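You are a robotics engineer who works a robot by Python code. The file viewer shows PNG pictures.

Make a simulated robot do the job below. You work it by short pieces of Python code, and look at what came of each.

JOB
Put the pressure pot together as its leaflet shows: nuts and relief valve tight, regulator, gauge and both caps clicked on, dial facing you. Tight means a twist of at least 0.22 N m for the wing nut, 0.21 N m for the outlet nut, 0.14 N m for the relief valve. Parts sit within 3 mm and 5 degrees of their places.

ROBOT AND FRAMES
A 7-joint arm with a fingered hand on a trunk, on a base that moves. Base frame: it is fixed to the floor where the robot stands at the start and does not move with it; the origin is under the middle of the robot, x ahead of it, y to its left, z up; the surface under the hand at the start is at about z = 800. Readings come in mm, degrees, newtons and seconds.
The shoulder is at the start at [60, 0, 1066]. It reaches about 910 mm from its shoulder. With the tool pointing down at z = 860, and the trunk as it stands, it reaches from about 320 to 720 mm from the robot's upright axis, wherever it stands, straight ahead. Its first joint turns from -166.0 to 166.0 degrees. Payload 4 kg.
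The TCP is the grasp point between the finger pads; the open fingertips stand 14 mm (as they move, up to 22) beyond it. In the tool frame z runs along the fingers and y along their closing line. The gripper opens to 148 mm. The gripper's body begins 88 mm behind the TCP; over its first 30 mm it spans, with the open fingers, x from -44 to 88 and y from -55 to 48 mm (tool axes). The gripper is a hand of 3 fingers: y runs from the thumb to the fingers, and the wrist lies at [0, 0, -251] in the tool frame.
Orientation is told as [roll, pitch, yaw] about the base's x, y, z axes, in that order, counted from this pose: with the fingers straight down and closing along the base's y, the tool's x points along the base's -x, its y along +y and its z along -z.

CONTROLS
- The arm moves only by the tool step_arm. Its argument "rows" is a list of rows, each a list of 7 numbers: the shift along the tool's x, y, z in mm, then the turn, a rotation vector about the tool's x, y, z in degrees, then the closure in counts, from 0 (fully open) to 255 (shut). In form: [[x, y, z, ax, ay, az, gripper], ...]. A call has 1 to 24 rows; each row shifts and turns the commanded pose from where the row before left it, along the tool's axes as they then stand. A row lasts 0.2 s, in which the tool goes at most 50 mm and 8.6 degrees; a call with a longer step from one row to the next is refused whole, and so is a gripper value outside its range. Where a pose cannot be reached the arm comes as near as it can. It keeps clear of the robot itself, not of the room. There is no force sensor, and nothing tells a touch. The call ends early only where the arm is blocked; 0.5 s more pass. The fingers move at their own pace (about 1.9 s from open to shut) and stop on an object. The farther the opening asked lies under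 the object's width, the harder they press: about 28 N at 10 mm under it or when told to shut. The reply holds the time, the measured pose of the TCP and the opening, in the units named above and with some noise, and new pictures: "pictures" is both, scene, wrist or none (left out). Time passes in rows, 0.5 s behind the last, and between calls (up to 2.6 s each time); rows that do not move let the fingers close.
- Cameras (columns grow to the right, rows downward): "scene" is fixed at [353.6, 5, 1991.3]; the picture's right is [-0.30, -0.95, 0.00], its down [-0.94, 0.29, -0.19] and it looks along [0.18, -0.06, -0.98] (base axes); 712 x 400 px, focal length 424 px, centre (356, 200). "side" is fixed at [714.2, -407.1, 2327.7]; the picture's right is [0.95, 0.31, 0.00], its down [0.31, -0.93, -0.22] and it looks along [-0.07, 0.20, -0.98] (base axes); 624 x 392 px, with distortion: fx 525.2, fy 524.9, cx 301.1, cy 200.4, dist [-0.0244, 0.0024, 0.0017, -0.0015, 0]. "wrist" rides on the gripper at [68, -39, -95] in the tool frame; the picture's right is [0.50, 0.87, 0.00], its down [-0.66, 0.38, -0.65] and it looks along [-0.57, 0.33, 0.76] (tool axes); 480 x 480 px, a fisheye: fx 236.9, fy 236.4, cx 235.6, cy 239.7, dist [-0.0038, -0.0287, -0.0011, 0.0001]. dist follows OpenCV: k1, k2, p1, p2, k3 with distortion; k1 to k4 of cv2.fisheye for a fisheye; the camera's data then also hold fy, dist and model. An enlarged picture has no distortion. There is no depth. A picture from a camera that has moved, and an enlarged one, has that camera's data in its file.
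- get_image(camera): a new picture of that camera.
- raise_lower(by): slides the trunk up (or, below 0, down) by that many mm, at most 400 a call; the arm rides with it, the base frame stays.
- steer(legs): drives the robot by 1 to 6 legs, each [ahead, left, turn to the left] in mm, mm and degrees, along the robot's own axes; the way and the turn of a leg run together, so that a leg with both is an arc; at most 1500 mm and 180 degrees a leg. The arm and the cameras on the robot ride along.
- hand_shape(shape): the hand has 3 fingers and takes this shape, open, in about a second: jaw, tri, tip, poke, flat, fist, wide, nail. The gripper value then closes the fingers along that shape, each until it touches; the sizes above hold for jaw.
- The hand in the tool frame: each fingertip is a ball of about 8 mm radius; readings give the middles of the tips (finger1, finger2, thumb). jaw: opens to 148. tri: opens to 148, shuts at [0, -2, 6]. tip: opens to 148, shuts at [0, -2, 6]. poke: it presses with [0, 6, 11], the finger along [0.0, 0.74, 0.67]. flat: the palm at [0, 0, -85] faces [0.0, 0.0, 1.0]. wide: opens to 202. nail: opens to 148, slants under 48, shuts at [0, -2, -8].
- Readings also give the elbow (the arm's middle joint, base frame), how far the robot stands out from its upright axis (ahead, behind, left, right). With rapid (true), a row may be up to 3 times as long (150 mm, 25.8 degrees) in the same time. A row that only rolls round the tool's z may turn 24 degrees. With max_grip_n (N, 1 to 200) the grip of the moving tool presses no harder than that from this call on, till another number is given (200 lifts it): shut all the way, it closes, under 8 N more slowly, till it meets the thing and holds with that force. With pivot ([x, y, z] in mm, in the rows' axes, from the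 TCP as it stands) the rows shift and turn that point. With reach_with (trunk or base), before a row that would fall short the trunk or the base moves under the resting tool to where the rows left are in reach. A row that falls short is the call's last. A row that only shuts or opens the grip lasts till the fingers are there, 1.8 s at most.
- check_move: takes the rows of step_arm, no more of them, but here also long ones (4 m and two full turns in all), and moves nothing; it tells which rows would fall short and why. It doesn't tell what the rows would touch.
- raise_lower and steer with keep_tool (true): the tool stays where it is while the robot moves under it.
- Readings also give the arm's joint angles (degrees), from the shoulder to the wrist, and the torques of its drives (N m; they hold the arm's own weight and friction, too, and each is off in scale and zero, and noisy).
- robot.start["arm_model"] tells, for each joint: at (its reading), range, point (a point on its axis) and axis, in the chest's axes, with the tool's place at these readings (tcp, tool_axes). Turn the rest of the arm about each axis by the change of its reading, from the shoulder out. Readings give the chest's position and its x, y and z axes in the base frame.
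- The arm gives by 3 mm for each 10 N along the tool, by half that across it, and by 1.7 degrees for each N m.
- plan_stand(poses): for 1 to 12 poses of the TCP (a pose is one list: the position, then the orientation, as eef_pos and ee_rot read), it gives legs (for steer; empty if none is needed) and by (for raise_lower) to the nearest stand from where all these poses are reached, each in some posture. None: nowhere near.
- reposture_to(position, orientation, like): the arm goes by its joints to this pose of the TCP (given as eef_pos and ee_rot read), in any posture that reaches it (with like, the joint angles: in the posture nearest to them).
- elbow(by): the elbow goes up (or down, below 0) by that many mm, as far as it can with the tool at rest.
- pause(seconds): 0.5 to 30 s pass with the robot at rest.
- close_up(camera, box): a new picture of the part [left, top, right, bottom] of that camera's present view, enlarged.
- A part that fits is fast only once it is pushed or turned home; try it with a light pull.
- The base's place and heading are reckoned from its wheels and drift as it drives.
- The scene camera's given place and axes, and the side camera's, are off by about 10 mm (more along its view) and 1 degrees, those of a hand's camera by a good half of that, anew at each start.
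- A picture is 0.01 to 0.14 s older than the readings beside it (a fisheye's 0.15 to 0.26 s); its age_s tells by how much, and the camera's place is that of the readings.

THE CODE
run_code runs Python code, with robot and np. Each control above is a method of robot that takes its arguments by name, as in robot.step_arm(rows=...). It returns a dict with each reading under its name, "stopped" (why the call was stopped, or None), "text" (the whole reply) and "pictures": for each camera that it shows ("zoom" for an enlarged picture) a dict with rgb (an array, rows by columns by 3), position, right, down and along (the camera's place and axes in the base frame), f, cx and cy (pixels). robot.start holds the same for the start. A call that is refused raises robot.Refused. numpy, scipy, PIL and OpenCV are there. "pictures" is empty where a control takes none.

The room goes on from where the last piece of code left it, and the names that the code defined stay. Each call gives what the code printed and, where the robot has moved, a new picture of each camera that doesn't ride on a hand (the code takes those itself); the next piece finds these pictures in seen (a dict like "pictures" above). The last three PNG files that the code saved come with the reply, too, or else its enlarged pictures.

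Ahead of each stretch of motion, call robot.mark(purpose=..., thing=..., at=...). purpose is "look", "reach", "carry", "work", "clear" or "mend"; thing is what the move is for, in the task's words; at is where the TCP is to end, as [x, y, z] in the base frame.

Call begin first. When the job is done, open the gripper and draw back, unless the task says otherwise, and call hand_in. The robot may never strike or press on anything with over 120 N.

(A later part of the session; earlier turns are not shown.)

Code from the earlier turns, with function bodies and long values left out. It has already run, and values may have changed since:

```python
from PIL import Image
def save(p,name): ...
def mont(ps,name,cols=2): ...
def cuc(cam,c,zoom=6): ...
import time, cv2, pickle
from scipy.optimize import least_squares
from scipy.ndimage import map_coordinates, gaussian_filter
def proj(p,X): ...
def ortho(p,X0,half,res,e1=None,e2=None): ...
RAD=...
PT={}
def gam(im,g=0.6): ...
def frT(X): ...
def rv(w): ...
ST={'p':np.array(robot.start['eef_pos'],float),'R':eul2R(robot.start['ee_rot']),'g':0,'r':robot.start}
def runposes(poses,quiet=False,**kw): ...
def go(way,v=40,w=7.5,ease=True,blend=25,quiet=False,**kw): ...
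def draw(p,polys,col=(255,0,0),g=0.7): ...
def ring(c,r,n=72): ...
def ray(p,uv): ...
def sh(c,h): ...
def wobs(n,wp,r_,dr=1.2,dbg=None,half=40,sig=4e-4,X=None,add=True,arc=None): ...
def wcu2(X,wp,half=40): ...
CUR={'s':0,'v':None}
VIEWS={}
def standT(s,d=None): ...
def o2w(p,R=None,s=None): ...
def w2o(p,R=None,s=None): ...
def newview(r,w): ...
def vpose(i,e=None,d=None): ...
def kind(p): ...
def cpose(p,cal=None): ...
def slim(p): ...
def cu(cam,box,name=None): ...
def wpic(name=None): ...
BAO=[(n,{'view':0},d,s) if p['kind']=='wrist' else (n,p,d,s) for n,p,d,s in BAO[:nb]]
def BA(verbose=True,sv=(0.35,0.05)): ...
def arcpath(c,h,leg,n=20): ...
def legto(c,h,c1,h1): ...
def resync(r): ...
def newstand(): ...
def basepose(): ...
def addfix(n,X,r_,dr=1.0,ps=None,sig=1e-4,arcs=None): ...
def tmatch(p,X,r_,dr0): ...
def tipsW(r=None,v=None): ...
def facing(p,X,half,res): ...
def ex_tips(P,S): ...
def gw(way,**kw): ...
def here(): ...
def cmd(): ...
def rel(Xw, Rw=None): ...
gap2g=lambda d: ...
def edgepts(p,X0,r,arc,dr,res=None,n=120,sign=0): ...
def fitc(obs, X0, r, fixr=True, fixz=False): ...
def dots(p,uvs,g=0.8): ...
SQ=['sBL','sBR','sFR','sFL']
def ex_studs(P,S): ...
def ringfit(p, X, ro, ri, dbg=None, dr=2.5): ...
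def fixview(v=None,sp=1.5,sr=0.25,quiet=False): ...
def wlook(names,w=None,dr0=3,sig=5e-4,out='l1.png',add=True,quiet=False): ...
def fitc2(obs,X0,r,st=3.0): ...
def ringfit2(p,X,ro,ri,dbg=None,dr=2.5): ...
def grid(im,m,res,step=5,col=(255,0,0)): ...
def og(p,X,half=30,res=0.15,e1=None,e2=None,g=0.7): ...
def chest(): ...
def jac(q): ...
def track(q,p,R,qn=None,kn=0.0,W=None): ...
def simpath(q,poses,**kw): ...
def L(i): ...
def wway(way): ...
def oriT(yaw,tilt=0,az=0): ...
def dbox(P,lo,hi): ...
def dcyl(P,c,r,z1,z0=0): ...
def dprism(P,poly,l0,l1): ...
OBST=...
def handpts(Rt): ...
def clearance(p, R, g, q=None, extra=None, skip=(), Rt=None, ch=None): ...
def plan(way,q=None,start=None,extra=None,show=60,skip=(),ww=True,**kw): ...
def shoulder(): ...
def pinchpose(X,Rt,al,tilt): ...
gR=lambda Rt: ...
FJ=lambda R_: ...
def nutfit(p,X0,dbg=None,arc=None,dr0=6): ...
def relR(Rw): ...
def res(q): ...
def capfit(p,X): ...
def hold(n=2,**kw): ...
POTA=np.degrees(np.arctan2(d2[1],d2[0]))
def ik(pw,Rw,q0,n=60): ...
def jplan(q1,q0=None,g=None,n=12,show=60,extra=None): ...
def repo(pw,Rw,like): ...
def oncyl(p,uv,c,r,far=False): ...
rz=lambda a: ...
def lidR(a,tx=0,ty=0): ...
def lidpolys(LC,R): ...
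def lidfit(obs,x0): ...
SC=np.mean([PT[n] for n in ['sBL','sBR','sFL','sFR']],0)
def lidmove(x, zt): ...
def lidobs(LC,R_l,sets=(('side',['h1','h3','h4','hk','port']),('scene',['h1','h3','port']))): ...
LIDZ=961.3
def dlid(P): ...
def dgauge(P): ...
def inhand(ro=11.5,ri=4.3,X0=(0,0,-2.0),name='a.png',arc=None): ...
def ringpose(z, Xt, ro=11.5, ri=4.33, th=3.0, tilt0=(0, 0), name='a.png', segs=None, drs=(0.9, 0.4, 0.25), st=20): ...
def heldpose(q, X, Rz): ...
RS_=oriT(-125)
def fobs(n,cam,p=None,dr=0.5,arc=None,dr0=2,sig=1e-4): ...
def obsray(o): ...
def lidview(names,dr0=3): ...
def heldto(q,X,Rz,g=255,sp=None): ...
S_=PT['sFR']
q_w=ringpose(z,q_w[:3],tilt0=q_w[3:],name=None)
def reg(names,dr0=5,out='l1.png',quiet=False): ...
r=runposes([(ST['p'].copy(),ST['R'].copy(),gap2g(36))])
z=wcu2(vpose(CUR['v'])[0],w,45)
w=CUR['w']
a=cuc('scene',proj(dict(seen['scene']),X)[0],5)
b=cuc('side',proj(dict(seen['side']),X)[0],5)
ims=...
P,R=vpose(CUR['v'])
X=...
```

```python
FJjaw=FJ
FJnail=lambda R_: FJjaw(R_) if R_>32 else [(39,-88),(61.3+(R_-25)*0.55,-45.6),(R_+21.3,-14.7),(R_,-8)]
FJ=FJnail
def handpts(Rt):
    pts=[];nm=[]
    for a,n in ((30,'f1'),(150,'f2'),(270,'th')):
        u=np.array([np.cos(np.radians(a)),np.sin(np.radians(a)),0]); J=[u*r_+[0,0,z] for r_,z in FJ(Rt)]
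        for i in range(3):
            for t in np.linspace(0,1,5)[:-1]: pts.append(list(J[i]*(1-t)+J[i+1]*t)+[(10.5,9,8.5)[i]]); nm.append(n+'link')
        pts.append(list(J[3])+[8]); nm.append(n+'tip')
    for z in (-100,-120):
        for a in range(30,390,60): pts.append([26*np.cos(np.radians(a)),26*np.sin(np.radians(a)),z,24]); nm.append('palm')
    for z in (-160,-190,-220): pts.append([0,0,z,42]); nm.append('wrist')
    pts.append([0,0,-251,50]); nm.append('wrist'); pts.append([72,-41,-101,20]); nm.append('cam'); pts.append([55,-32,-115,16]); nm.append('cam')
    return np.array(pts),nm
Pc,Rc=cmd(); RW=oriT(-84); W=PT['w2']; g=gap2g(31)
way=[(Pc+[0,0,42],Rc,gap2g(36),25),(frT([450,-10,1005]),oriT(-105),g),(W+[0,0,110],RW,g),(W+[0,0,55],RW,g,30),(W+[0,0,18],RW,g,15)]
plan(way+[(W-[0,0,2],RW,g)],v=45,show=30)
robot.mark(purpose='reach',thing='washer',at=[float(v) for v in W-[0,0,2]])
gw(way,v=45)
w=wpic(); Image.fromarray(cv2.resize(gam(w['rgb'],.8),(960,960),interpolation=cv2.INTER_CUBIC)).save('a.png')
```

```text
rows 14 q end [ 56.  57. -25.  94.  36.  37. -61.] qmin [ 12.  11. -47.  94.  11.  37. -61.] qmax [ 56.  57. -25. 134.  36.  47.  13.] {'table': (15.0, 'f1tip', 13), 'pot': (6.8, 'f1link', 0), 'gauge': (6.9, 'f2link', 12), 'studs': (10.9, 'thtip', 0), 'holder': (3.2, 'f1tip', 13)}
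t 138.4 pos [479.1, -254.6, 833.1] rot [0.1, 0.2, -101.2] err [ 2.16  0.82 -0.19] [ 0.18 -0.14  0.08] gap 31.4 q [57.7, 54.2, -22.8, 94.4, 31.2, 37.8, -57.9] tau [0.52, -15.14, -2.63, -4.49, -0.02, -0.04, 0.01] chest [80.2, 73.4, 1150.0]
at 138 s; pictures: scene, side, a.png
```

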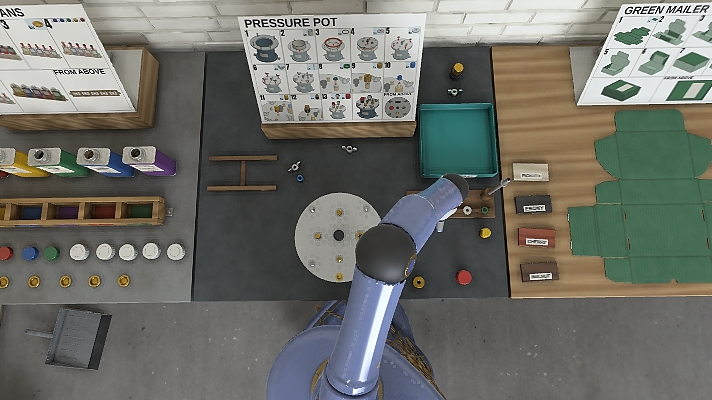

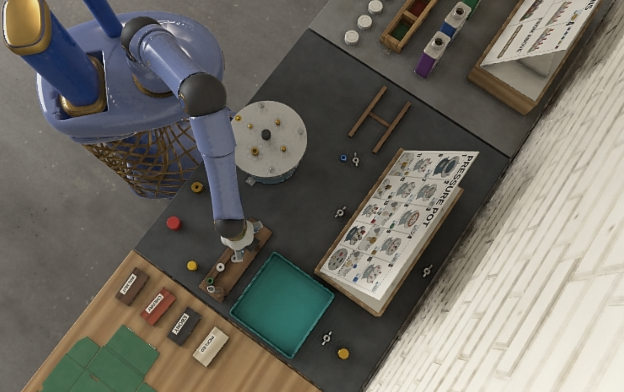

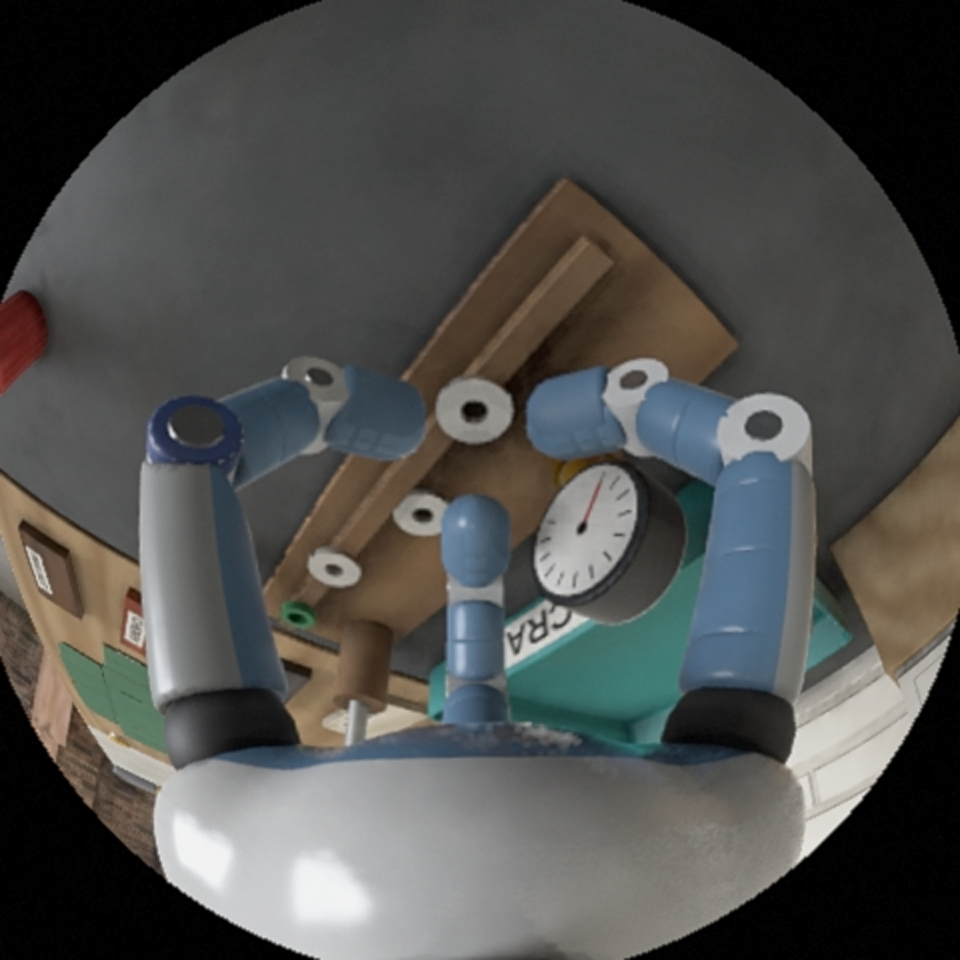

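```python
for n in ('w2','w3','w4'): RAD[n]=4.33
reg(['w2','w3','w4'],out=None)
z=wcu2(PT['w2'],w,30); Xw,tl,e=ringfit2(z,PT['w2'],11.5,4.33); print(Xw-PT['w2'],tl,e); Xw=(Xw+PT['w2'])/2
def nailpick(Xw,RW,g,dz=2.2):
    Pg=Xw-[0,0,dz]
    go([(rel(Pg+[0,0,6]),relR(RW),g,9),(rel(Pg),relR(RW),g,4)],v=8,blend=3); print(ST['r']['fingertips'])
    r=runposes([(ST['p'].copy(),ST['R'].copy(),255)],max_grip_n=5); print(r['fingertips'])
nailpick(Xw,RW,g)
w=wpic(); z=wcu2(vpose(CUR['v'])[0],w,35); q_w=ringpose(z,[0,0,-2.5],name='b.png',drs=(1.5,0.9,0.4,0.25))
```

```text
view err [-1.78  1.11  1.25 -0.05  0.08 -0.08] resid [0.1 0.3 0.1]
[('w2', [-0.01, -0.0], np.float64(4.36), np.float64(0.01), np.True_), ('w3', [0.02, -0.01], np.float64(4.35), np.float64(0.0), np.True_), ('w4', [-0.01, 0.02], np.float64(4.35), np.float64(0.0), np.True_)]
actual-cmd [0.37 1.93 1.06]
[ 0.02 -0.13 -0.23] [-0.38 -0.14] 0.024675399058799563
t 139.6 pos [477.1, -256.8, 812.3] rot [0.0, -0.3, -101.3] err [0.52 0.62 0.39] [-0.17 -0.   -0.03] gap 31.4 q [58.4, 56.9, -21.8, 93.4, 31.7, 35.8, -58.3] tau [0.36, -15.07, -2.82, -4.42, 0.07, -0.04, -0.02] chest [80.2, 73.4, 1149.9]  
[[20.5, 11.2, -8.0], [-20.6, 10.8, -7.9], [0.2, -23.9, -8.6]]
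t 140.7 pos [477.5, -256.5, 812.4] rot [0.1, -0.3, -101.3] err [0.92 0.92 0.49] [-0.19 -0.1  -0.03] gap 18.7 q [58.4, 56.8, -21.8, 93.5, 31.7, 35.7, -58.2] tau [0.78, -13.98, -3.89, -3.23, -0.54, 0.45, -0.01] chest [80.5, 73.4, 1149.9]  
[[13.4, 10.1, -7.6], [-14.2, 7.4, -8.4], [0.2, -16.9, -9.6]]
ring in tool [-1.    0.14 -2.28  0.03  0.1 ] e 0.032
at 141 s; pictures: scene, side, b.png
```

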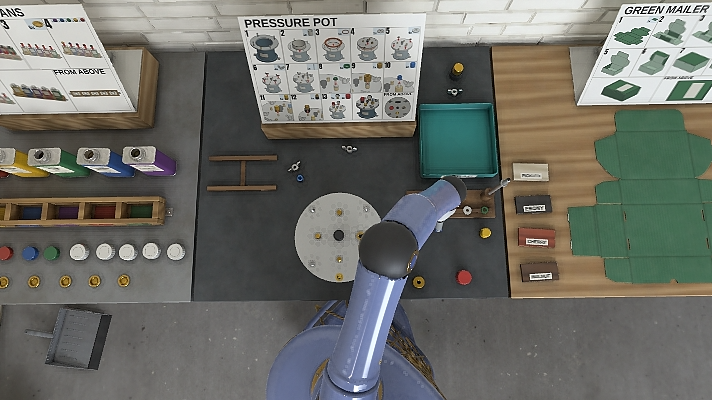

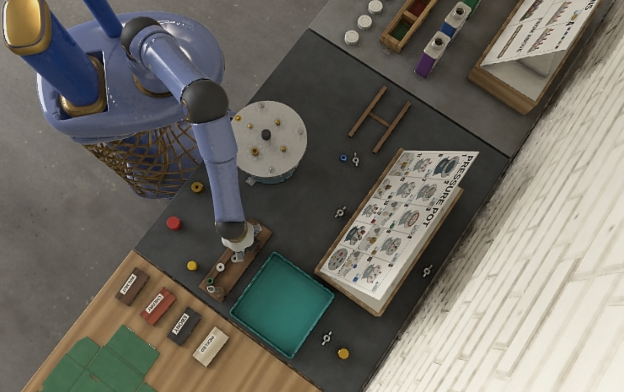

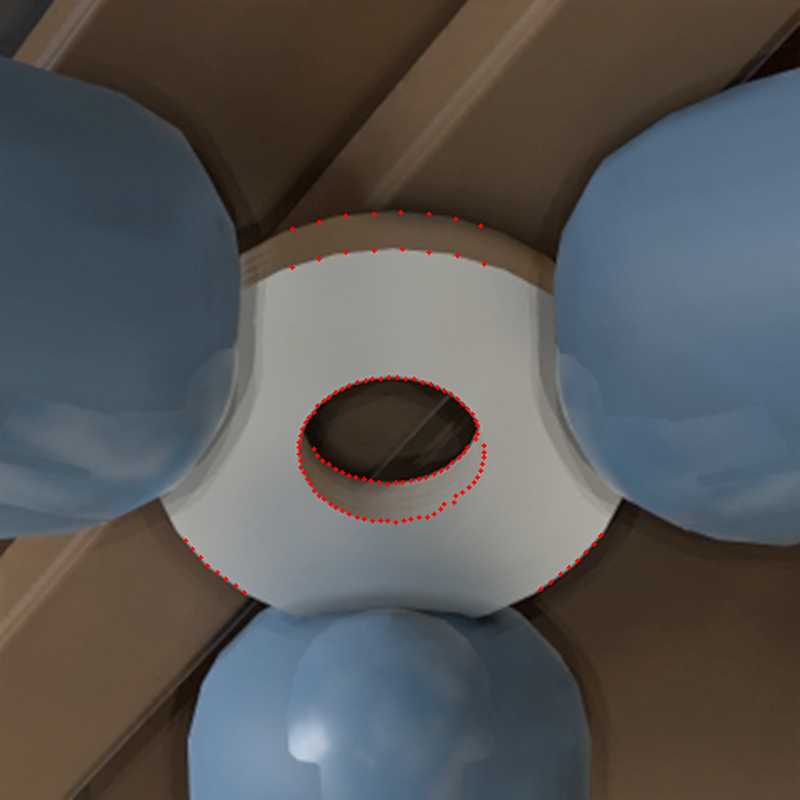

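```python
RS_=oriT(-80); S_=PT['sBR']; Pc,Rc=cmd()
robot.mark(purpose='carry',thing='washer',at=[float(v) for v in S_-[0,0,20]])
Ph,Rh=heldpose(q_w,S_+[0,0,22],RS_)
way=[(Pc+[0,0,20],Rc,255,8),(Pc+[0,0,75],Rc,255,25),(frT([520,-40,1010]),Rh,255),(Ph+[0,0,35],Rh,255),(Ph,Rh,255,12)]
plan(way,v=40,show=25)
r=gw(way,v=40); print(r['fingertips'])
def wcheck(S_,names,name='b.png',drs=(1.5,0.9,0.4,0.25)):
    global q_w
    w=wpic(); V=VIEWS[CUR['v']]
    if np.linalg.norm(V['P']-VIEWS[CUR['v']-1]['P'])<60: V['e']=VIEWS[CUR['v']-1]['e'].copy()
    z=wcu2(vpose(CUR['v'])[0],w,42); q_w=ringpose(z,q_w[:3],tilt0=q_w[3:],name=None,drs=drs); reg(names)
    P,R=vpose(CUR['v']); X=P+R@q_w[:3]; print('washer - stud',X-S_)
    Rq=R@rv([q_w[3],q_w[4],0]); rr=ring([0,0,0],4.33)@Rq.T+X
    Image.fromarray(cv2.resize(draw(z,[ring(S_,3),ring(S_-[0,0,24.2],4),rr]),(700,700),interpolation=cv2.INTER_CUBIC)).save(name); return X-S_
wcheck(S_,['P','sBR','sBL','K']); save(CUR['w'],'a.png')
```

```text
rows 16 q end [ 21.  25. -37. 112.  20.  49. -34.] qmin [ 21.  22. -38.  94.  17.  36. -59.] qmax [ 58.  56. -22. 112.  32.  54. -31.] {'table': (17.3, 'f1tip', 0), 'gauge': (6.3, 'f1link', 0), 'studs': (19.9, 'f2tip', 15), 'holder': (3.3, 'f1tip', 0)}
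t 144.3 pos [513.6, -67.2, 1004.7] rot [0.0, -0.2, -97.4] err [-0.85  0.68 -0.55] [-0.1   0.05 -0.12] gap 16.9 q [27.8, 23.9, -29.2, 111.7, 15.3, 48.2, -29.9] tau [0.54, -10.69, -1.9, -5.71, 0.03, -0.04, -0.04] chest [80.1, 73.6, 1149.9]  
[[13.0, 8.2, -7.7], [-14.6, 6.3, -9.0], [0.2, -16.9, -9.6]]
ring in tool [ -7.44   2.87   8.53  -9.11 -21.59] e 0.096
view err [-0.41  0.05 -0.57  0.02  0.06  0.16] resid [0.1 0.1]
[('K', [-0.1, -0.02], np.float64(10.63), np.float64(0.14), np.False_), ('P', [-0.0, 0.0], np.float64(5.39), np.float64(0.0), np.True_), ('sBR', [0.19, -0.39], np.float64(3.07), np.float64(0.09), np.True_), ('sBL', [0.08, 0.89], np.float64(2.18), np.float64(0.22), np.False_)]
actual-cmd [-1.25  0.73 -1.12]
washer - stud [ 0.67 -6.03 10.08]
at 144 s; pictures: scene, side, l1.png, b.png, a.png
```

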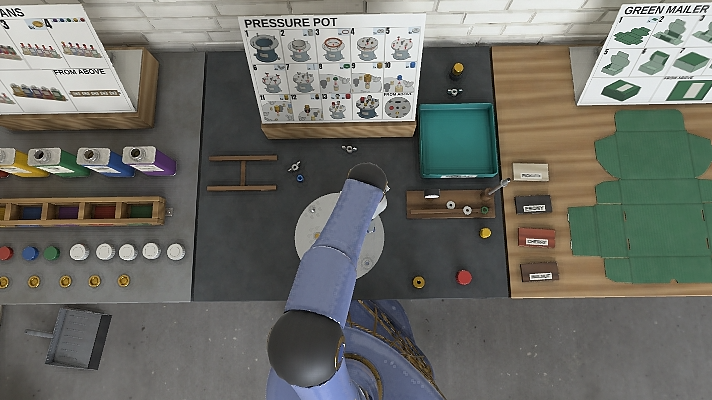

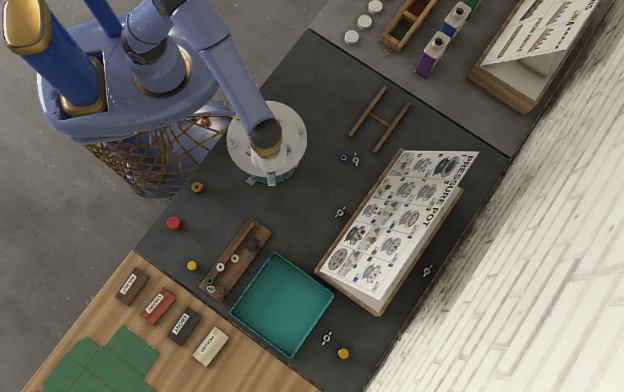

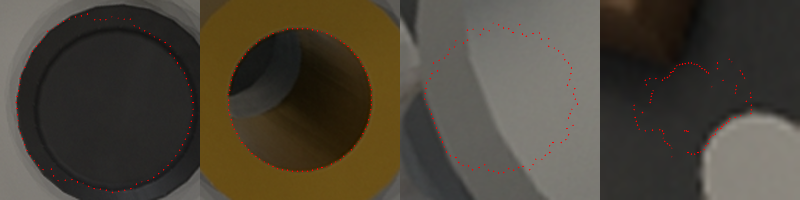

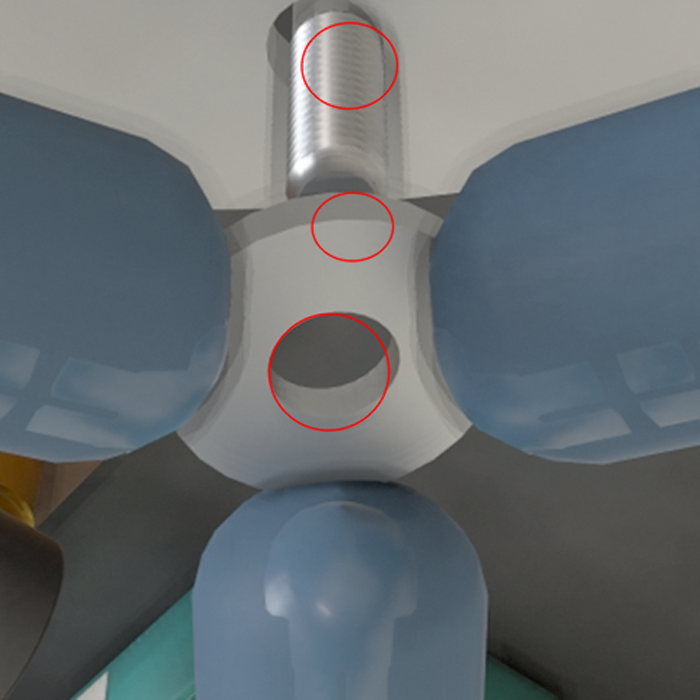

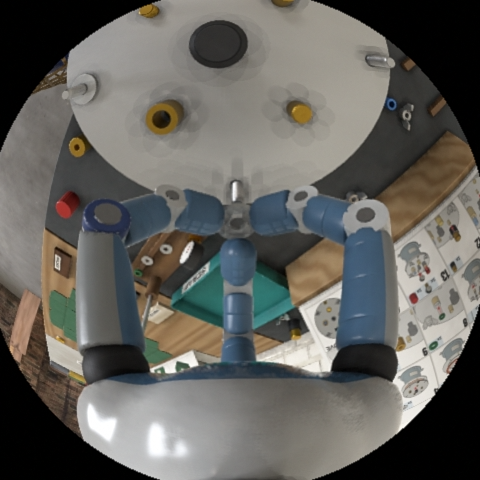

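```python
a0=np.degrees(np.arctan2(*(PT['Y']-PT['P'])[1::-1]))-np.degrees(np.arctan2(-52.03,97.98+0.03)); Rl=rv([0,0,a0]); LCw=(PT['Y']-Rl@[97.98,0.05,0]+PT['P']-Rl@[-0.03,52.03,0])/2; LCw[2]=LIDZ; print(a0-180,POTA,LCw,LCw-SC)
def occluded(X):
    # is X hidden by the hand in the present wrist view
    P,R=vpose(CUR['v']); o,_=cpose(CUR['w']); Rt=np.mean(np.linalg.norm(np.array(ST['r']['fingertips'])[:,:2],axis=1)); H,nm=handpts(Rt); H=H[[n not in('cam',) for n in nm]]; C=H[:,:3]@R.T+P-o
    D=np.atleast_2d(X)-o; L=np.linalg.norm(D,axis=1); D=D/L[:,None]; t=np.clip(D@C.T,0,L[:,None]); d=np.linalg.norm(C[None]-t[...,None]*D[:,None],axis=2)-H[:,3]-1
    uv=proj(CUR['w'],X); return (d.min(1)<0)|(np.hypot(uv[:,0]-235.6,uv[:,1]-239.7)>255)|(uv.min(1)<3)|(uv.max(1)>476)
def regc(cs,out='l1.png',rng=5,quiet=False,sp=3,sr=0.3):
    # cs: list of (centre, radius[, arcs counted from the camera's side]); fits the error of the present view
    v=CUR['v']; w=CUR['w']; V=VIEWS[v]; o,_=cpose(w); items=[]
    for c_ in cs:
        c,r_=np.array(c_[0],float),c_[1]; a0=np.arctan2(*(o-c)[1::-1]); arcs=np.atleast_2d(c_[2] if len(c_)>2 else [0,355]); n=48 if r_<30 else 140
        t=a0+np.radians(np.concatenate([np.linspace(a,b,max(5,int(n*(b-a)/360))) for a,b in arcs])); U=np.stack([np.cos(t),np.sin(t),0*t],1); ok=~occluded(c+U*r_)
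        if ok.sum()<8: continue
        p=wcu2(c,w,max(40,1.3*237*(r_+rng)/np.linalg.norm(c-o))) if r_<30 else w
        f=gaussian_filter(np.asarray(p['rgb']).astype(float),(1,1,0) if r_<30 else (.5,.5,0)); items.append((c,r_,U[ok],p,f))
    def prof(it,s):
        c,r_,U,p,f=it; G=c+U[:,None]*(r_+s)[None,:,None]; uv=proj(p,G.reshape(-1,3)).reshape(len(U),len(s),2)
        return uv,np.stack([map_coordinates(f[...,j],[uv[...,1],uv[...,0]],order=1,mode='nearest') for j in range(3)],-1)
    e0=V['e'].copy(); best=None
    if rng>0:
        # coarse: score maps of each circle over level shifts, summed over candidate camera shifts
        maps=[]; res_=0.25; m=int((rng*2+2)/res_); sh=np.arange(-m,m+1)*res_
        for c,r_,U,p,f in items:
            if r_>30: continue
            im,back,n=ortho(p,c,r_+rng*2+3,res_,np.array([1.,0,0]),np.array([0,1.,0])); g=gaussian_filter(im.astype(float),(1,1,0)); gy,gx=np.gradient(g,axis=(0,1)); S=np.zeros((2*m+1,2*m+1))
            for u in U:
                a=int(round(n+r_/res_*u[0]));b=int(round(n+r_/res_*u[1])); S+=np.minimum(np.sqrt(np.linalg.norm(gx[b-m:b+m+1,a-m:a+m+1]*u[0]+gy[b-m:b+m+1,a-m:a+m+1]*u[1],axis=2)),3)
            maps.append((c,gaussian_filter(S,1)))
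        s=np.arange(-rng,rng+.01,.25); E=np.stack(np.meshgrid(s,s,s,indexing='ij'),-1).reshape(-1,3); tot=-0.3*(E**2).sum(1)
        for c,S in maps:
            d=-E[:,:2]-(c-o)[:2]*(E[:,2:]/(o-c)[2]); tot+=map_coordinates(S,[m+d[:,1]/res_,m+d[:,0]/res_],order=1)
        V['e'][:3]+=standT(V['s'])[0].T@E[tot.argmax()]
    for dr in (0.8,0.5,0.35):
        ob=[];uvs=[]
        for it in items:
            k=1 if it[1]<30 else 2.5; uv,Pp=prof(it,np.linspace(-dr*k,dr*k,31)); g=np.linalg.norm(np.gradient(gaussian_filter(Pp,(0,1.5,0)),axis=1),axis=2); i=g.argmax(1); ok=(i>0)&(i<30)
            u=uv[np.arange(len(i)),i][ok]; uvs.append(u); Rc=cpose(w)[1]; ob.append((np.array([Rc.T@ray(it[3],x)[1] for x in u]).reshape(-1,3),it[0],it[1],0.25*k))
        def res(e):
            V['e']=e; o,Rc=cpose(w); out=[]
            for D,c,r_,sg in ob: D=D@Rc.T; out.append((np.linalg.norm((o+D*((c[2]-o[2])/D[:,2])[:,None]-c)[:,:2],axis=1)-r_)/sg)
            return np.concatenate(out+[e/np.repeat([sp,sr],3)])
        s_=least_squares(res,V['e'].copy(),loss='cauchy',f_scale=0.7); V['e']=s_.x
    k=0; st=[]
    for D,c,r_,sg in ob: f_=s_.fun[k:k+len(D)]*sg; k+=len(D); st.append((r_,len(D),round(float(np.median(f_)),2),round(float(np.median(abs(f_))),2)))
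    if not quiet: print('view err',V['e'],'actual-cmd',(V['P']+V['e'][:3]-V['cmd'][0]).round(2),st)
    if out: mont([cv2.resize(draw(it[3],[ring(it[0],it[1])]),(300,300),interpolation=cv2.INTER_AREA) for it in items],out,min(6,len(items)))
LIDF={'P':(PT['P'],5.53),'Po':(PT['P'],9.45,[70,290]),'Y':(PT['Y'],9.55),'rim':(LCw,110),'wFR':(PT['sFR']-[0,0,21.2],11.5,[70,290])}
for n in SQ: LIDF[n]=(PT[n],3.0)
VIEWS[CUR['v']]['e']=np.zeros(6); BAO[:]=[o for o in BAO if o[1].get('view')!=CUR['v']]
regc([LIDF[n] for n in ('P','Po','sBL','sFR','rim')])
```

```text
-17.60124198344812 -17.061053906836577 [472.89  19.29 961.3 ] [ -0.44   0.42 -24.23]
view err [ 0.23  0.92  3.6   0.1  -0.09 -0.14] actual-cmd [-0.61  1.6   3.04] [(5.53, 47, 0.0, 0.02), (9.45, 29, -0.02, 0.03), (3.0, 47, -0.02, 0.03), (3.0, 47, -0.07, 0.07), (110, 66, -0.0, 0.22)]
at 144 s; pictures: l1.png
```

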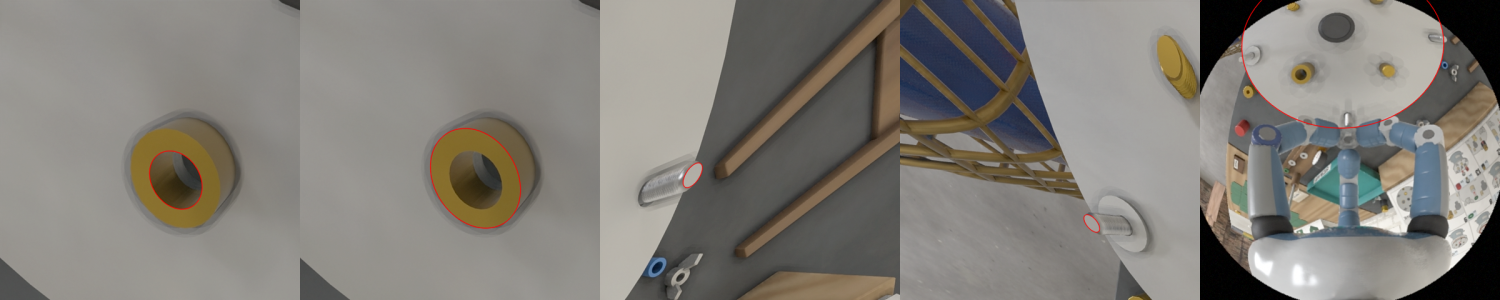

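```python
from scipy.optimize import differential_evolution
WSEG=lambda ro,ri,th:[(ri,0,0,360),(ri,th,120,240),(ro,0,-22,22),(ro,th,-22,22),(ro,0,118,140),(ro,0,220,242)]
def ringsearch(z,segs,lo,hi):
    P,R=vpose(z['view']); o,_=cpose(z); f=gaussian_filter(np.asarray(z['rgb']).astype(float),(1.5,1.5,0)); gy,gx=np.gradient(f,axis=(0,1)); oc,Rc=cpose(z)
    T=[np.radians(np.linspace(a0,a1,max(10,int((a1-a0)/6)))) for _,_,a0,a1 in segs]; rr=np.concatenate([[s[0]]*len(t) for s,t in zip(segs,T)]); dd=np.concatenate([[s[1]]*len(t) for s,t in zip(segs,T)]); t=np.concatenate(T)
    def pj(X): c=(X-oc)@Rc; return np.stack([z['f']*c[:,0]/c[:,2]+z['cx'],z['f']*c[:,1]/c[:,2]+z['cy']],1)
    def sc(q):
        Rq=R@rv([q[3],q[4],0]); c=P+R@q[:3]; n=-Rq[:,2]; e1=(o-c)-n*((o-c)@n); e1/=np.linalg.norm(e1); e2=np.cross(n,e1)
        U=np.cos(t)[:,None]*e1+np.sin(t)[:,None]*e2; Tn=-np.sin(t)[:,None]*e1+np.cos(t)[:,None]*e2; X=c-n*dd[:,None]+U*rr[:,None]; uv=pj(X); tg=pj(X+0.01*Tn)-uv; tg/=np.linalg.norm(tg,axis=1)[:,None]
        i=np.clip(np.round(uv).astype(int),0,f.shape[0]-1); g=gx[i[:,1],i[:,0]]*tg[:,1:2]-gy[i[:,1],i[:,0]]*tg[:,0:1]
        return -np.sqrt(np.minimum(np.linalg.norm(g,axis=1),6)).sum()
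    return differential_evolution(sc,list(zip(lo,hi)),popsize=20,maxiter=70,tol=1e-3,seed=1,polish=False).x
def wpose(z,name=None):
    q0=ringsearch(z,WSEG(11.5,4.33,3),[-4,-4,-4,-14,-14],[4,4,1,14,14]); return ringpose(z,q0[:3],tilt0=q0[3:],name=name,drs=(0.4,0.25))
def wcheck(S_,names,name='b.png',new=True):
    global q_w
    if new:
        w=wpic(); V=VIEWS[CUR['v']]
        if np.linalg.norm(V['P']-VIEWS[CUR['v']-1]['P'])<60: V['e']=VIEWS[CUR['v']-1]['e'].copy()
        regc([LIDF[n] for n in names])
    w=CUR['w']; z=wcu2(vpose(CUR['v'])[0],w,42); q_w=wpose(z)
    P,R=vpose(CUR['v']); X=P+R@q_w[:3]; print('washer - stud',X-S_)
    Rq=R@rv([q_w[3],q_w[4],0]); rr=[ring([0,0,0],r_)@Rq.T+X for r_ in (4.33,11.5)]
    Image.fromarray(cv2.resize(draw(z,[ring(S_,3),ring(S_-[0,0,24.2],4)]+rr),(700,700),interpolation=cv2.INTER_CUBIC)).save(name); return X-S_
wcheck(S_,None,new=False)
```

```text
ring in tool [-0.19 -1.01 -1.4   7.7  -2.85] e 0.041
washer - stud [-1.66  2.55 24.17]
at 144 s; pictures: b.png
```

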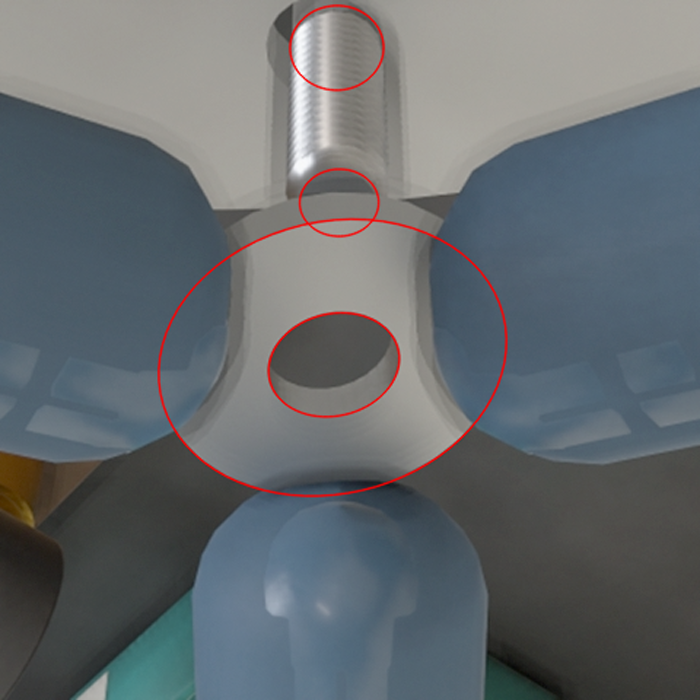

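```python
go([heldto(q_w,S_+[0,0,14],RS_,sp=8),heldto(q_w,S_+[0,0,5.5],RS_,sp=4)],v=8,w=5,blend=3)
d=wcheck(S_,['P','Po','sBL','sFR','rim'])
```

```text
t 145.6 pos [515.9, -70.5, 987.4] rot [7.6, 3.0, -96.8] err [-0.37 -0.12  0.66] [0.17 0.05 0.03] gap 16.7 q [34.2, 22.2, -24.9, 117.9, 24.3, 38.3, -40.8] tau [0.38, -9.95, -1.4, -5.65, 0.12, -0.11, -0.05] chest [80.0, 73.5, 1149.9]  
view err [ 0.05  2.01  1.46 -0.03 -0.01 -0.07] actual-cmd [-0.32  1.9   2.12] [(5.53, 47, 0.02, 0.02), (9.45, 29, -0.02, 0.02), (3.0, 47, -0.0, 0.04), (3.0, 47, -0.05, 0.05), (110, 58, -0.05, 0.21)]
ring in tool [-0.47 -1.07 -1.11  7.8  -2.34] e 0.036
washer - stud [0.23 0.03 4.26]
at 146 s; pictures: scene, side, l1.png, b.png
```

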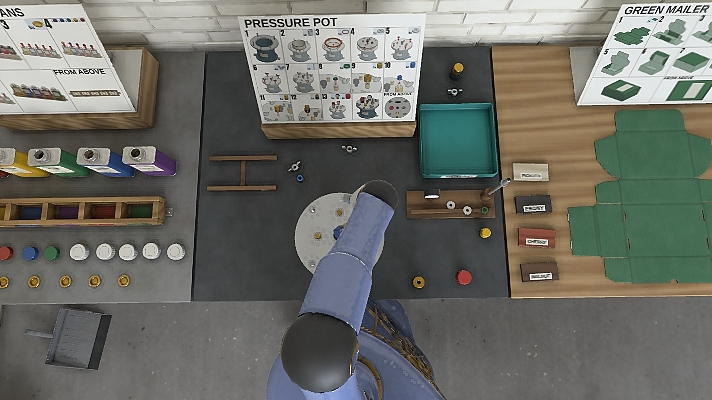

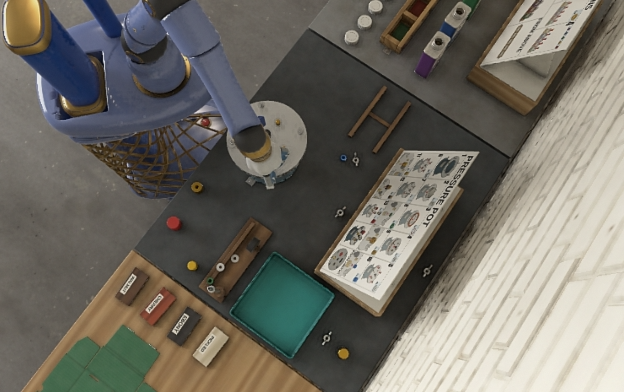

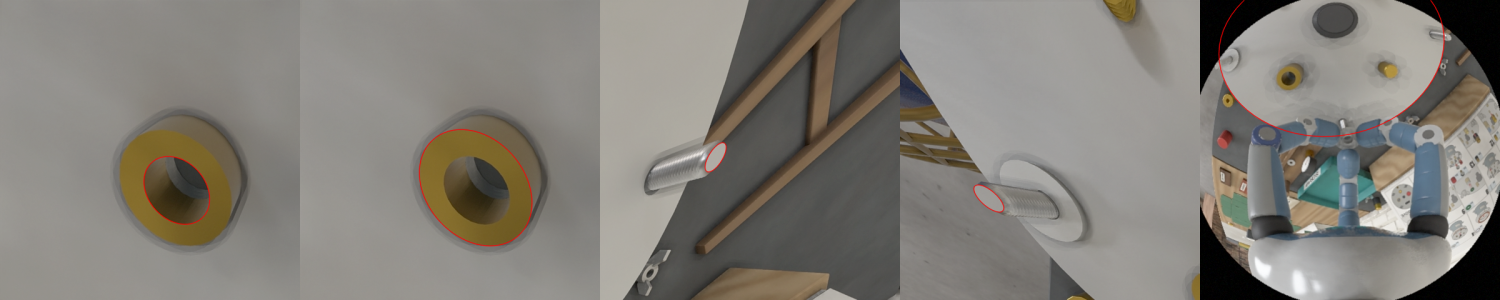

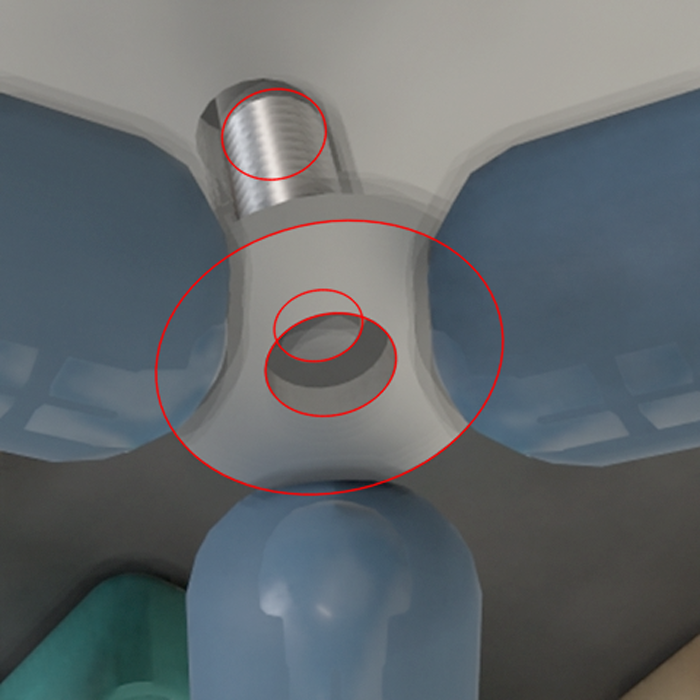

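```python
def washerdown(S_,RS_,zend=-16):
    go([heldto(q_w,S_+[0,0,-2],RS_,sp=3),heldto(q_w,S_+[0,0,zend],RS_,sp=6)],v=6,blend=2)
    robot.mark(purpose='clear',thing='washer',at=[float(v) for v in S_+[0,0,25]])
    r=runposes([(ST['p'].copy(),ST['R'].copy(),gap2g(35))]); print(r['fingertips'])
    w=wpic(); z=wcu2(vpose(CUR['v'])[0],w,45); Image.fromarray(cv2.resize(gam(z['rgb'],.8),(600,600),interpolation=cv2.INTER_CUBIC)).save('b.png')
washerdown(S_,RS_)
Pc,Rc=cmd(); RW=oriT(-30); W=PT['w4']; g=gap2g(31)
way=[(Pc+[0,0,42],Rc,gap2g(35),25),(frT([520,-30,1000]),oriT(-55),g),(frT([528,-170,935]),RW,g),(W+[0,0,60],RW,g,30),(W+[0,0,18],RW,g,15)]
plan(way+[(W-[0,0,2],RW,g)],v=45,show=30)
```

```text
t 147.2 pos [516.9, -70.4, 966.1] rot [7.8, 2.3, -97.3] err [ 0.86  0.02 -0.38] [ 0.12  0.05 -0.22] gap 16.6 q [35.0, 24.4, -23.5, 119.1, 26.3, 34.4, -42.2] tau [0.45, -10.23, -1.4, -5.33, 0.13, -0.13, -0.02] chest [80.1, 73.6, 1149.9]  
t 148.6 pos [516.9, -70.4, 966.2] rot [7.8, 2.3, -97.3] err [ 0.86  0.02 -0.28] [ 0.12  0.05 -0.22] gap 34.1 q [35.0, 24.4, -23.5, 119.1, 26.3, 34.4, -42.2] tau [0.41, -10.31, -1.44, -5.62, 0.16, -0.05, -0.01] chest [80.1, 73.6, 1149.9]  
[[22.3, 12.8, -7.1], [-21.3, 13.0, -8.7], [-0.2, -25.4, -7.7]]
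rows 16 q end [  72.   62.  -17.   79.   23.   43. -113.] qmin [  32.   20.  -28.   79.   17.   36. -113.] qmax [ 72.  62. -17. 119.  25.  51. -39.] {'table': (15.0, 'f1tip', 15), 'pot': (12.7, 'thtip', 0), 'tube': (12.7, 'palm', 12), 'studs': (12.5, 'f1tip', 0), 'holder': (3.4, 'f1tip', 15)}
at 149 s; pictures: scene, side, b.png
```

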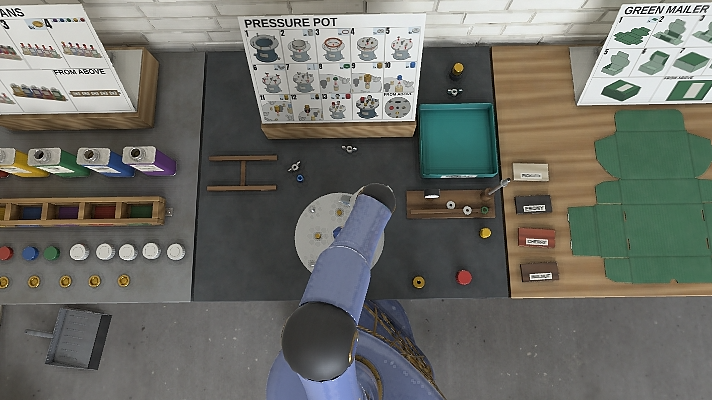

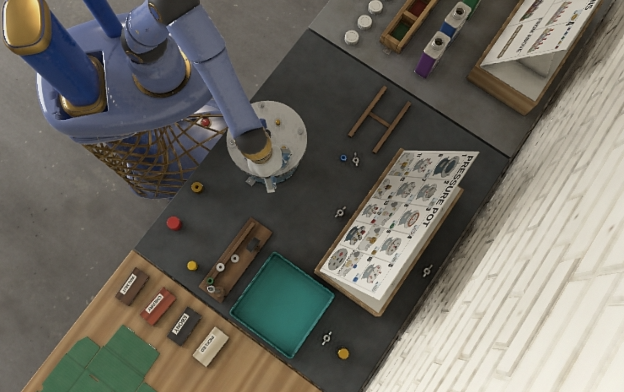

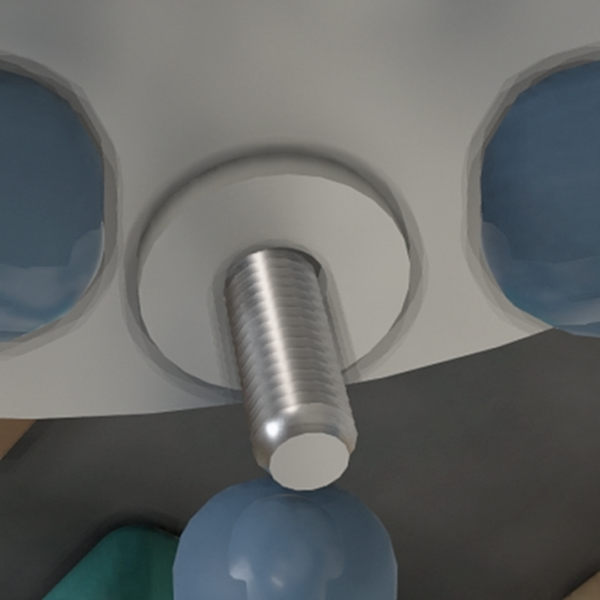

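```python
robot.mark(purpose='reach',thing='washer',at=[float(v) for v in W-[0,0,2]])
gw(way,v=45)
w=wpic(); save(w,'a.png')
regc([(PT['w4'],4.33),(PT['w4'],11.5,[70,290]),(PT['w3'],4.33),(PT['w3'],11.5,[70,290]),(PT['gr'],5.35)])
z=wcu2(PT['w4'],w,30); Xw,tl,e=ringfit2(z,PT['w4'],11.5,4.33); print(Xw-PT['w4'],tl,e)
```

```text
t 151.9 pos [445.4, -349.6, 834.2] rot [-0.1, 0.1, -47.3] err [-0.12 -1.02  0.9 ] [ 0.01  0.14 -0.02] gap 30.9 q [74.3, 58.9, -14.1, 79.6, 17.3, 43.7, -109.1] tau [0.39, -16.57, -1.84, -5.42, 0.05, -0.07, -0.06] chest [80.2, 73.4, 1150.1]  
view err [-0.69  1.8   4.52 -0.04 -0.01 -0.07] actual-cmd [-0.81  0.78  5.42] [(4.33, 47, 0.02, 0.02), (11.5, 29, -0.02, 0.02), (11.5, 10, -0.0, 0.02)]
[ 0.3  -0.1  -0.58] [-0.45  0.09] 0.02061794615006285
at 152 s; pictures: scene, side, a.png, l1.png
```

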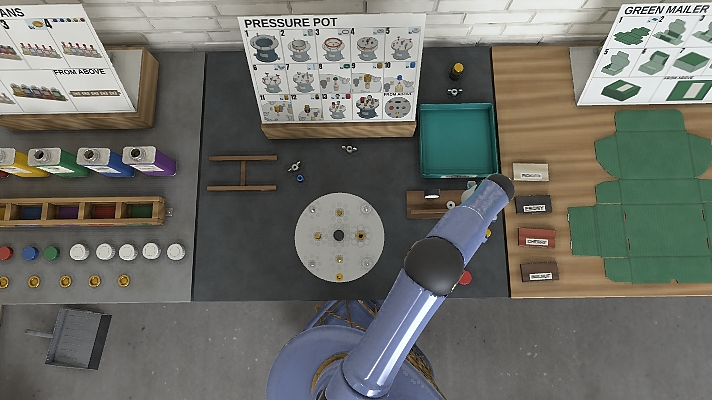

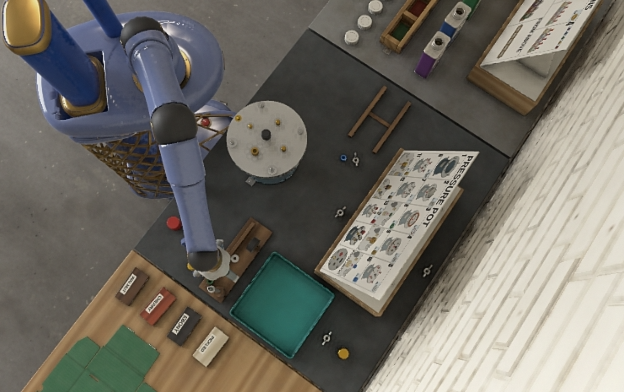

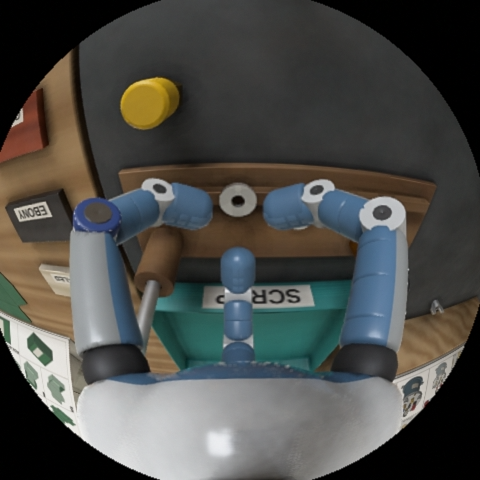

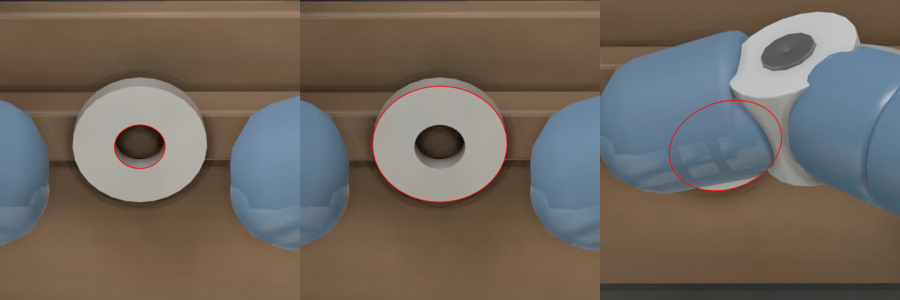

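```python
Xw=(Xw+PT['w4'])/2
nailpick(Xw,RW,g,dz=2.4)
w=wpic(); z=wcu2(vpose(CUR['v'])[0],w,42); q_w=wpose(z,'b.png')
# meanwhile the lid is in plain view of both fixed cameras
LIDS={'side':cuc('side',proj(dict(seen['side']),LCw)[0],4.2),'scene':cuc('scene',proj(dict(seen['scene']),LCw)[0],4.2)}
LIDZOOM={n:[cuc(c,proj(dict(seen[c]),PT[n])[0],6) for c in ('scene','side')] for n in 'RGVK'}
if q_w[2]<-1.5:
    RS_=oriT(-35); S_=PT['sBL']; Pc,Rc=cmd()
    robot.mark(purpose='carry',thing='washer',at=[float(v) for v in S_-[0,0,20]])
    Ph,Rh=heldpose(q_w,S_+[0,0,22],RS_)
    way=[(Pc+[0,0,20],Rc,255,8),(Pc+[0,0,70],Rc,255,25),(frT([527,-150,950]),Rh,255),(frT([520,20,1030]),Rh,255),(Ph+[0,0,35],Rh,255),(Ph,Rh,255,12)]
    plan(way,v=40,show=25)
    r=gw(way,v=40); print(r['fingertips'])
    d=wcheck(S_,['P','Po','sBR','sFL','rim','Y'])
```

```text
t 153.4 pos [444.9, -350.0, 811.2] rot [-0.3, -0.2, -47.5] err [-1.57 -0.58  4.01] [-0.39  0.22 -0.32] gap 32.4 q [73.7, 62.0, -14.9, 78.3, 19.2, 41.9, -110.0] tau [-2.24, -13.0, 0.66, -3.77, 0.86, -0.33, -0.04] chest [77.1, 75.2, 1150.6]  
[[19.2, 11.3, -7.9], [-20.1, 12.4, -8.5], [0.8, -22.6, -10.0]]
t 154.3 pos [444.6, -350.1, 811.6] rot [-0.4, 0.0, -47.3] err [-1.87 -0.68  4.41] [-0.31  0.43 -0.12] gap 20.2 q [73.8, 62.0, -14.9, 78.4, 19.1, 42.0, -110.1] tau [-1.76, -12.67, 1.83, -4.4, 1.2, -0.17, -0.02] chest [77.0, 75.2, 1150.6]  
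[[16.8, 7.9, -5.8], [-14.3, 8.2, -7.6], [-0.3, -17.8, -9.1]]
ring in tool [ 0.32  0.   -3.83 -0.85 -0.2 ] e 0.031
rows 21 q end [ 14.  25. -24. 109.  13.  49. -54.] qmin [  14.   21.  -26.   78.   10.   42. -111.] qmax [ 74.  62. -15. 109.  20.  54. -53.] {'table': (12.7, 'thtip', 0), 'tube': (11.6, 'palm', 0), 'studs': (18.4, 'f1tip', 20), 'holder': (-1.4, 'thtip', 0)}
t 158.9 pos [555.1, 57.6, 1003.2] rot [-0.8, 0.2, -52.2] err [ 0.9 -0.2 -0.5] [ 0.03 -0.04  0.08] gap 15.9 q [20.6, 23.7, -16.0, 109.6, 7.9, 48.5, -50.5] tau [0.13, -10.84, -1.06, -5.91, 0.05, -0.01, -0.01] chest [78.8, 74.6, 1150.1]  
[[14.9, 7.2, -7.6], [-11.3, 6.2, -8.2], [0.1, -17.8, -9.5]]
view err [-1.11  2.11  3.05  0.4   0.16 -0.11] actual-cmd [-0.21  1.91  2.55] [(5.53, 47, -0.05, 0.08), (9.45, 29, -0.04, 0.08), (3.0, 47, -0.02, 0.05), (110, 67, 0.02, 0.2)]
ring in tool [-0.13 -2.91 -1.89 -8.07 14.89] e 0.038
washer - stud [-2.26 -0.27 22.63]
at 159 s; pictures: scene, side, l1.png, b.png
```

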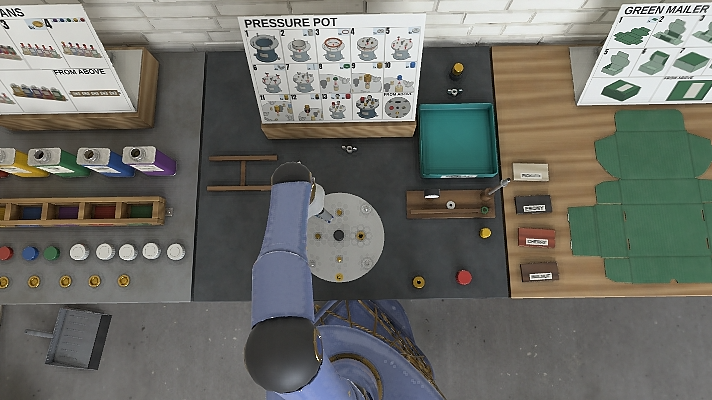

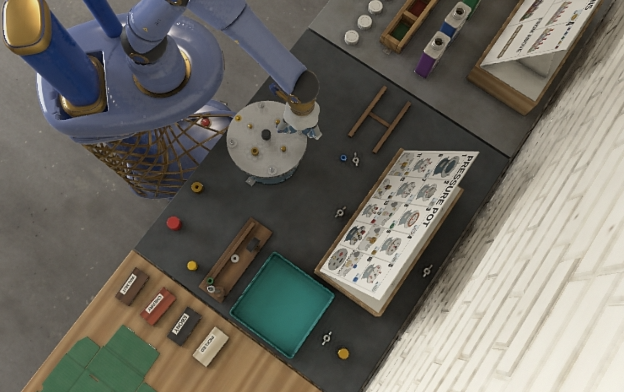

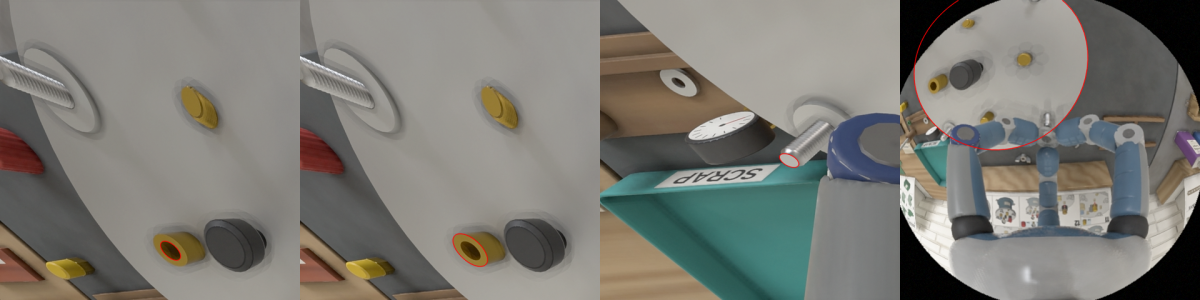

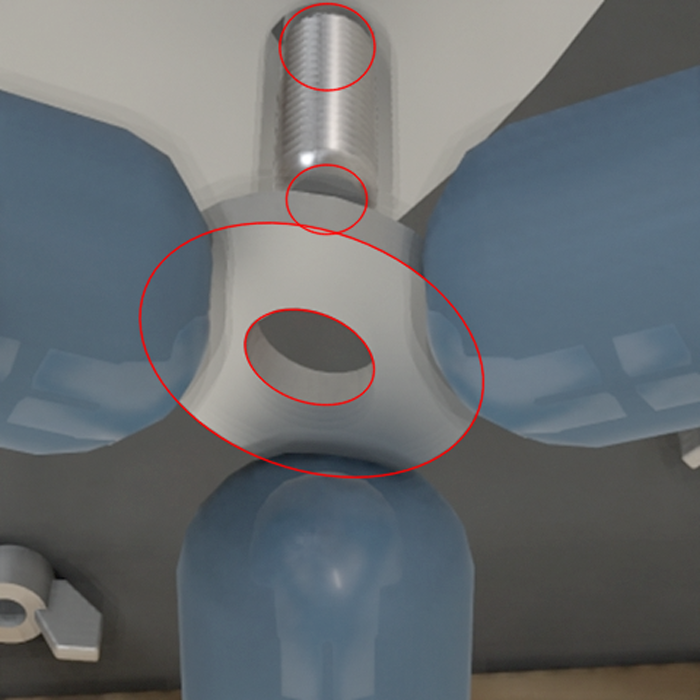

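```python
KT=0.8
def heldpose(q,X,Rz):
    R=Rz@rv([KT*q[3],KT*q[4],0]).T; return np.array(X)-R@q[:3],R
go([heldto(q_w,S_+[0,0,16],RS_,sp=8),heldto(q_w,S_+[0,0,7],RS_,sp=4)],v=8,w=6,blend=3)
d=wcheck(S_,['P','Po','sBR','sFL','rim','Y'])
```

```text
t 160.4 pos [555.3, 59.6, 988.6] rot [-6.7, -12.4, -51.5] err [-1.27  2.02  0.8 ] [-0.07 -0.09  0.03] gap 16.4 q [7.2, 25.0, -22.4, 113.8, -6.9, 40.8, -32.1] tau [0.45, -10.46, -1.54, -6.12, -0.15, 0.08, -0.05] chest [78.9, 74.6, 1150.1]  
view err [-0.36  0.67  1.35  0.56 -0.03 -0.1 ] actual-cmd [-1.63  2.69  2.15] [(5.53, 47, -0.13, 0.13), (9.45, 29, -0.03, 0.13), (3.0, 47, -0.02, 0.09), (110, 61, 0.05, 0.23)]
ring in tool [-0.1  -3.02 -1.83 -8.1  14.75] e 0.038
washer - stud [-1.53  0.73  6.53]
at 160 s; pictures: scene, side, l1.png, b.png
```

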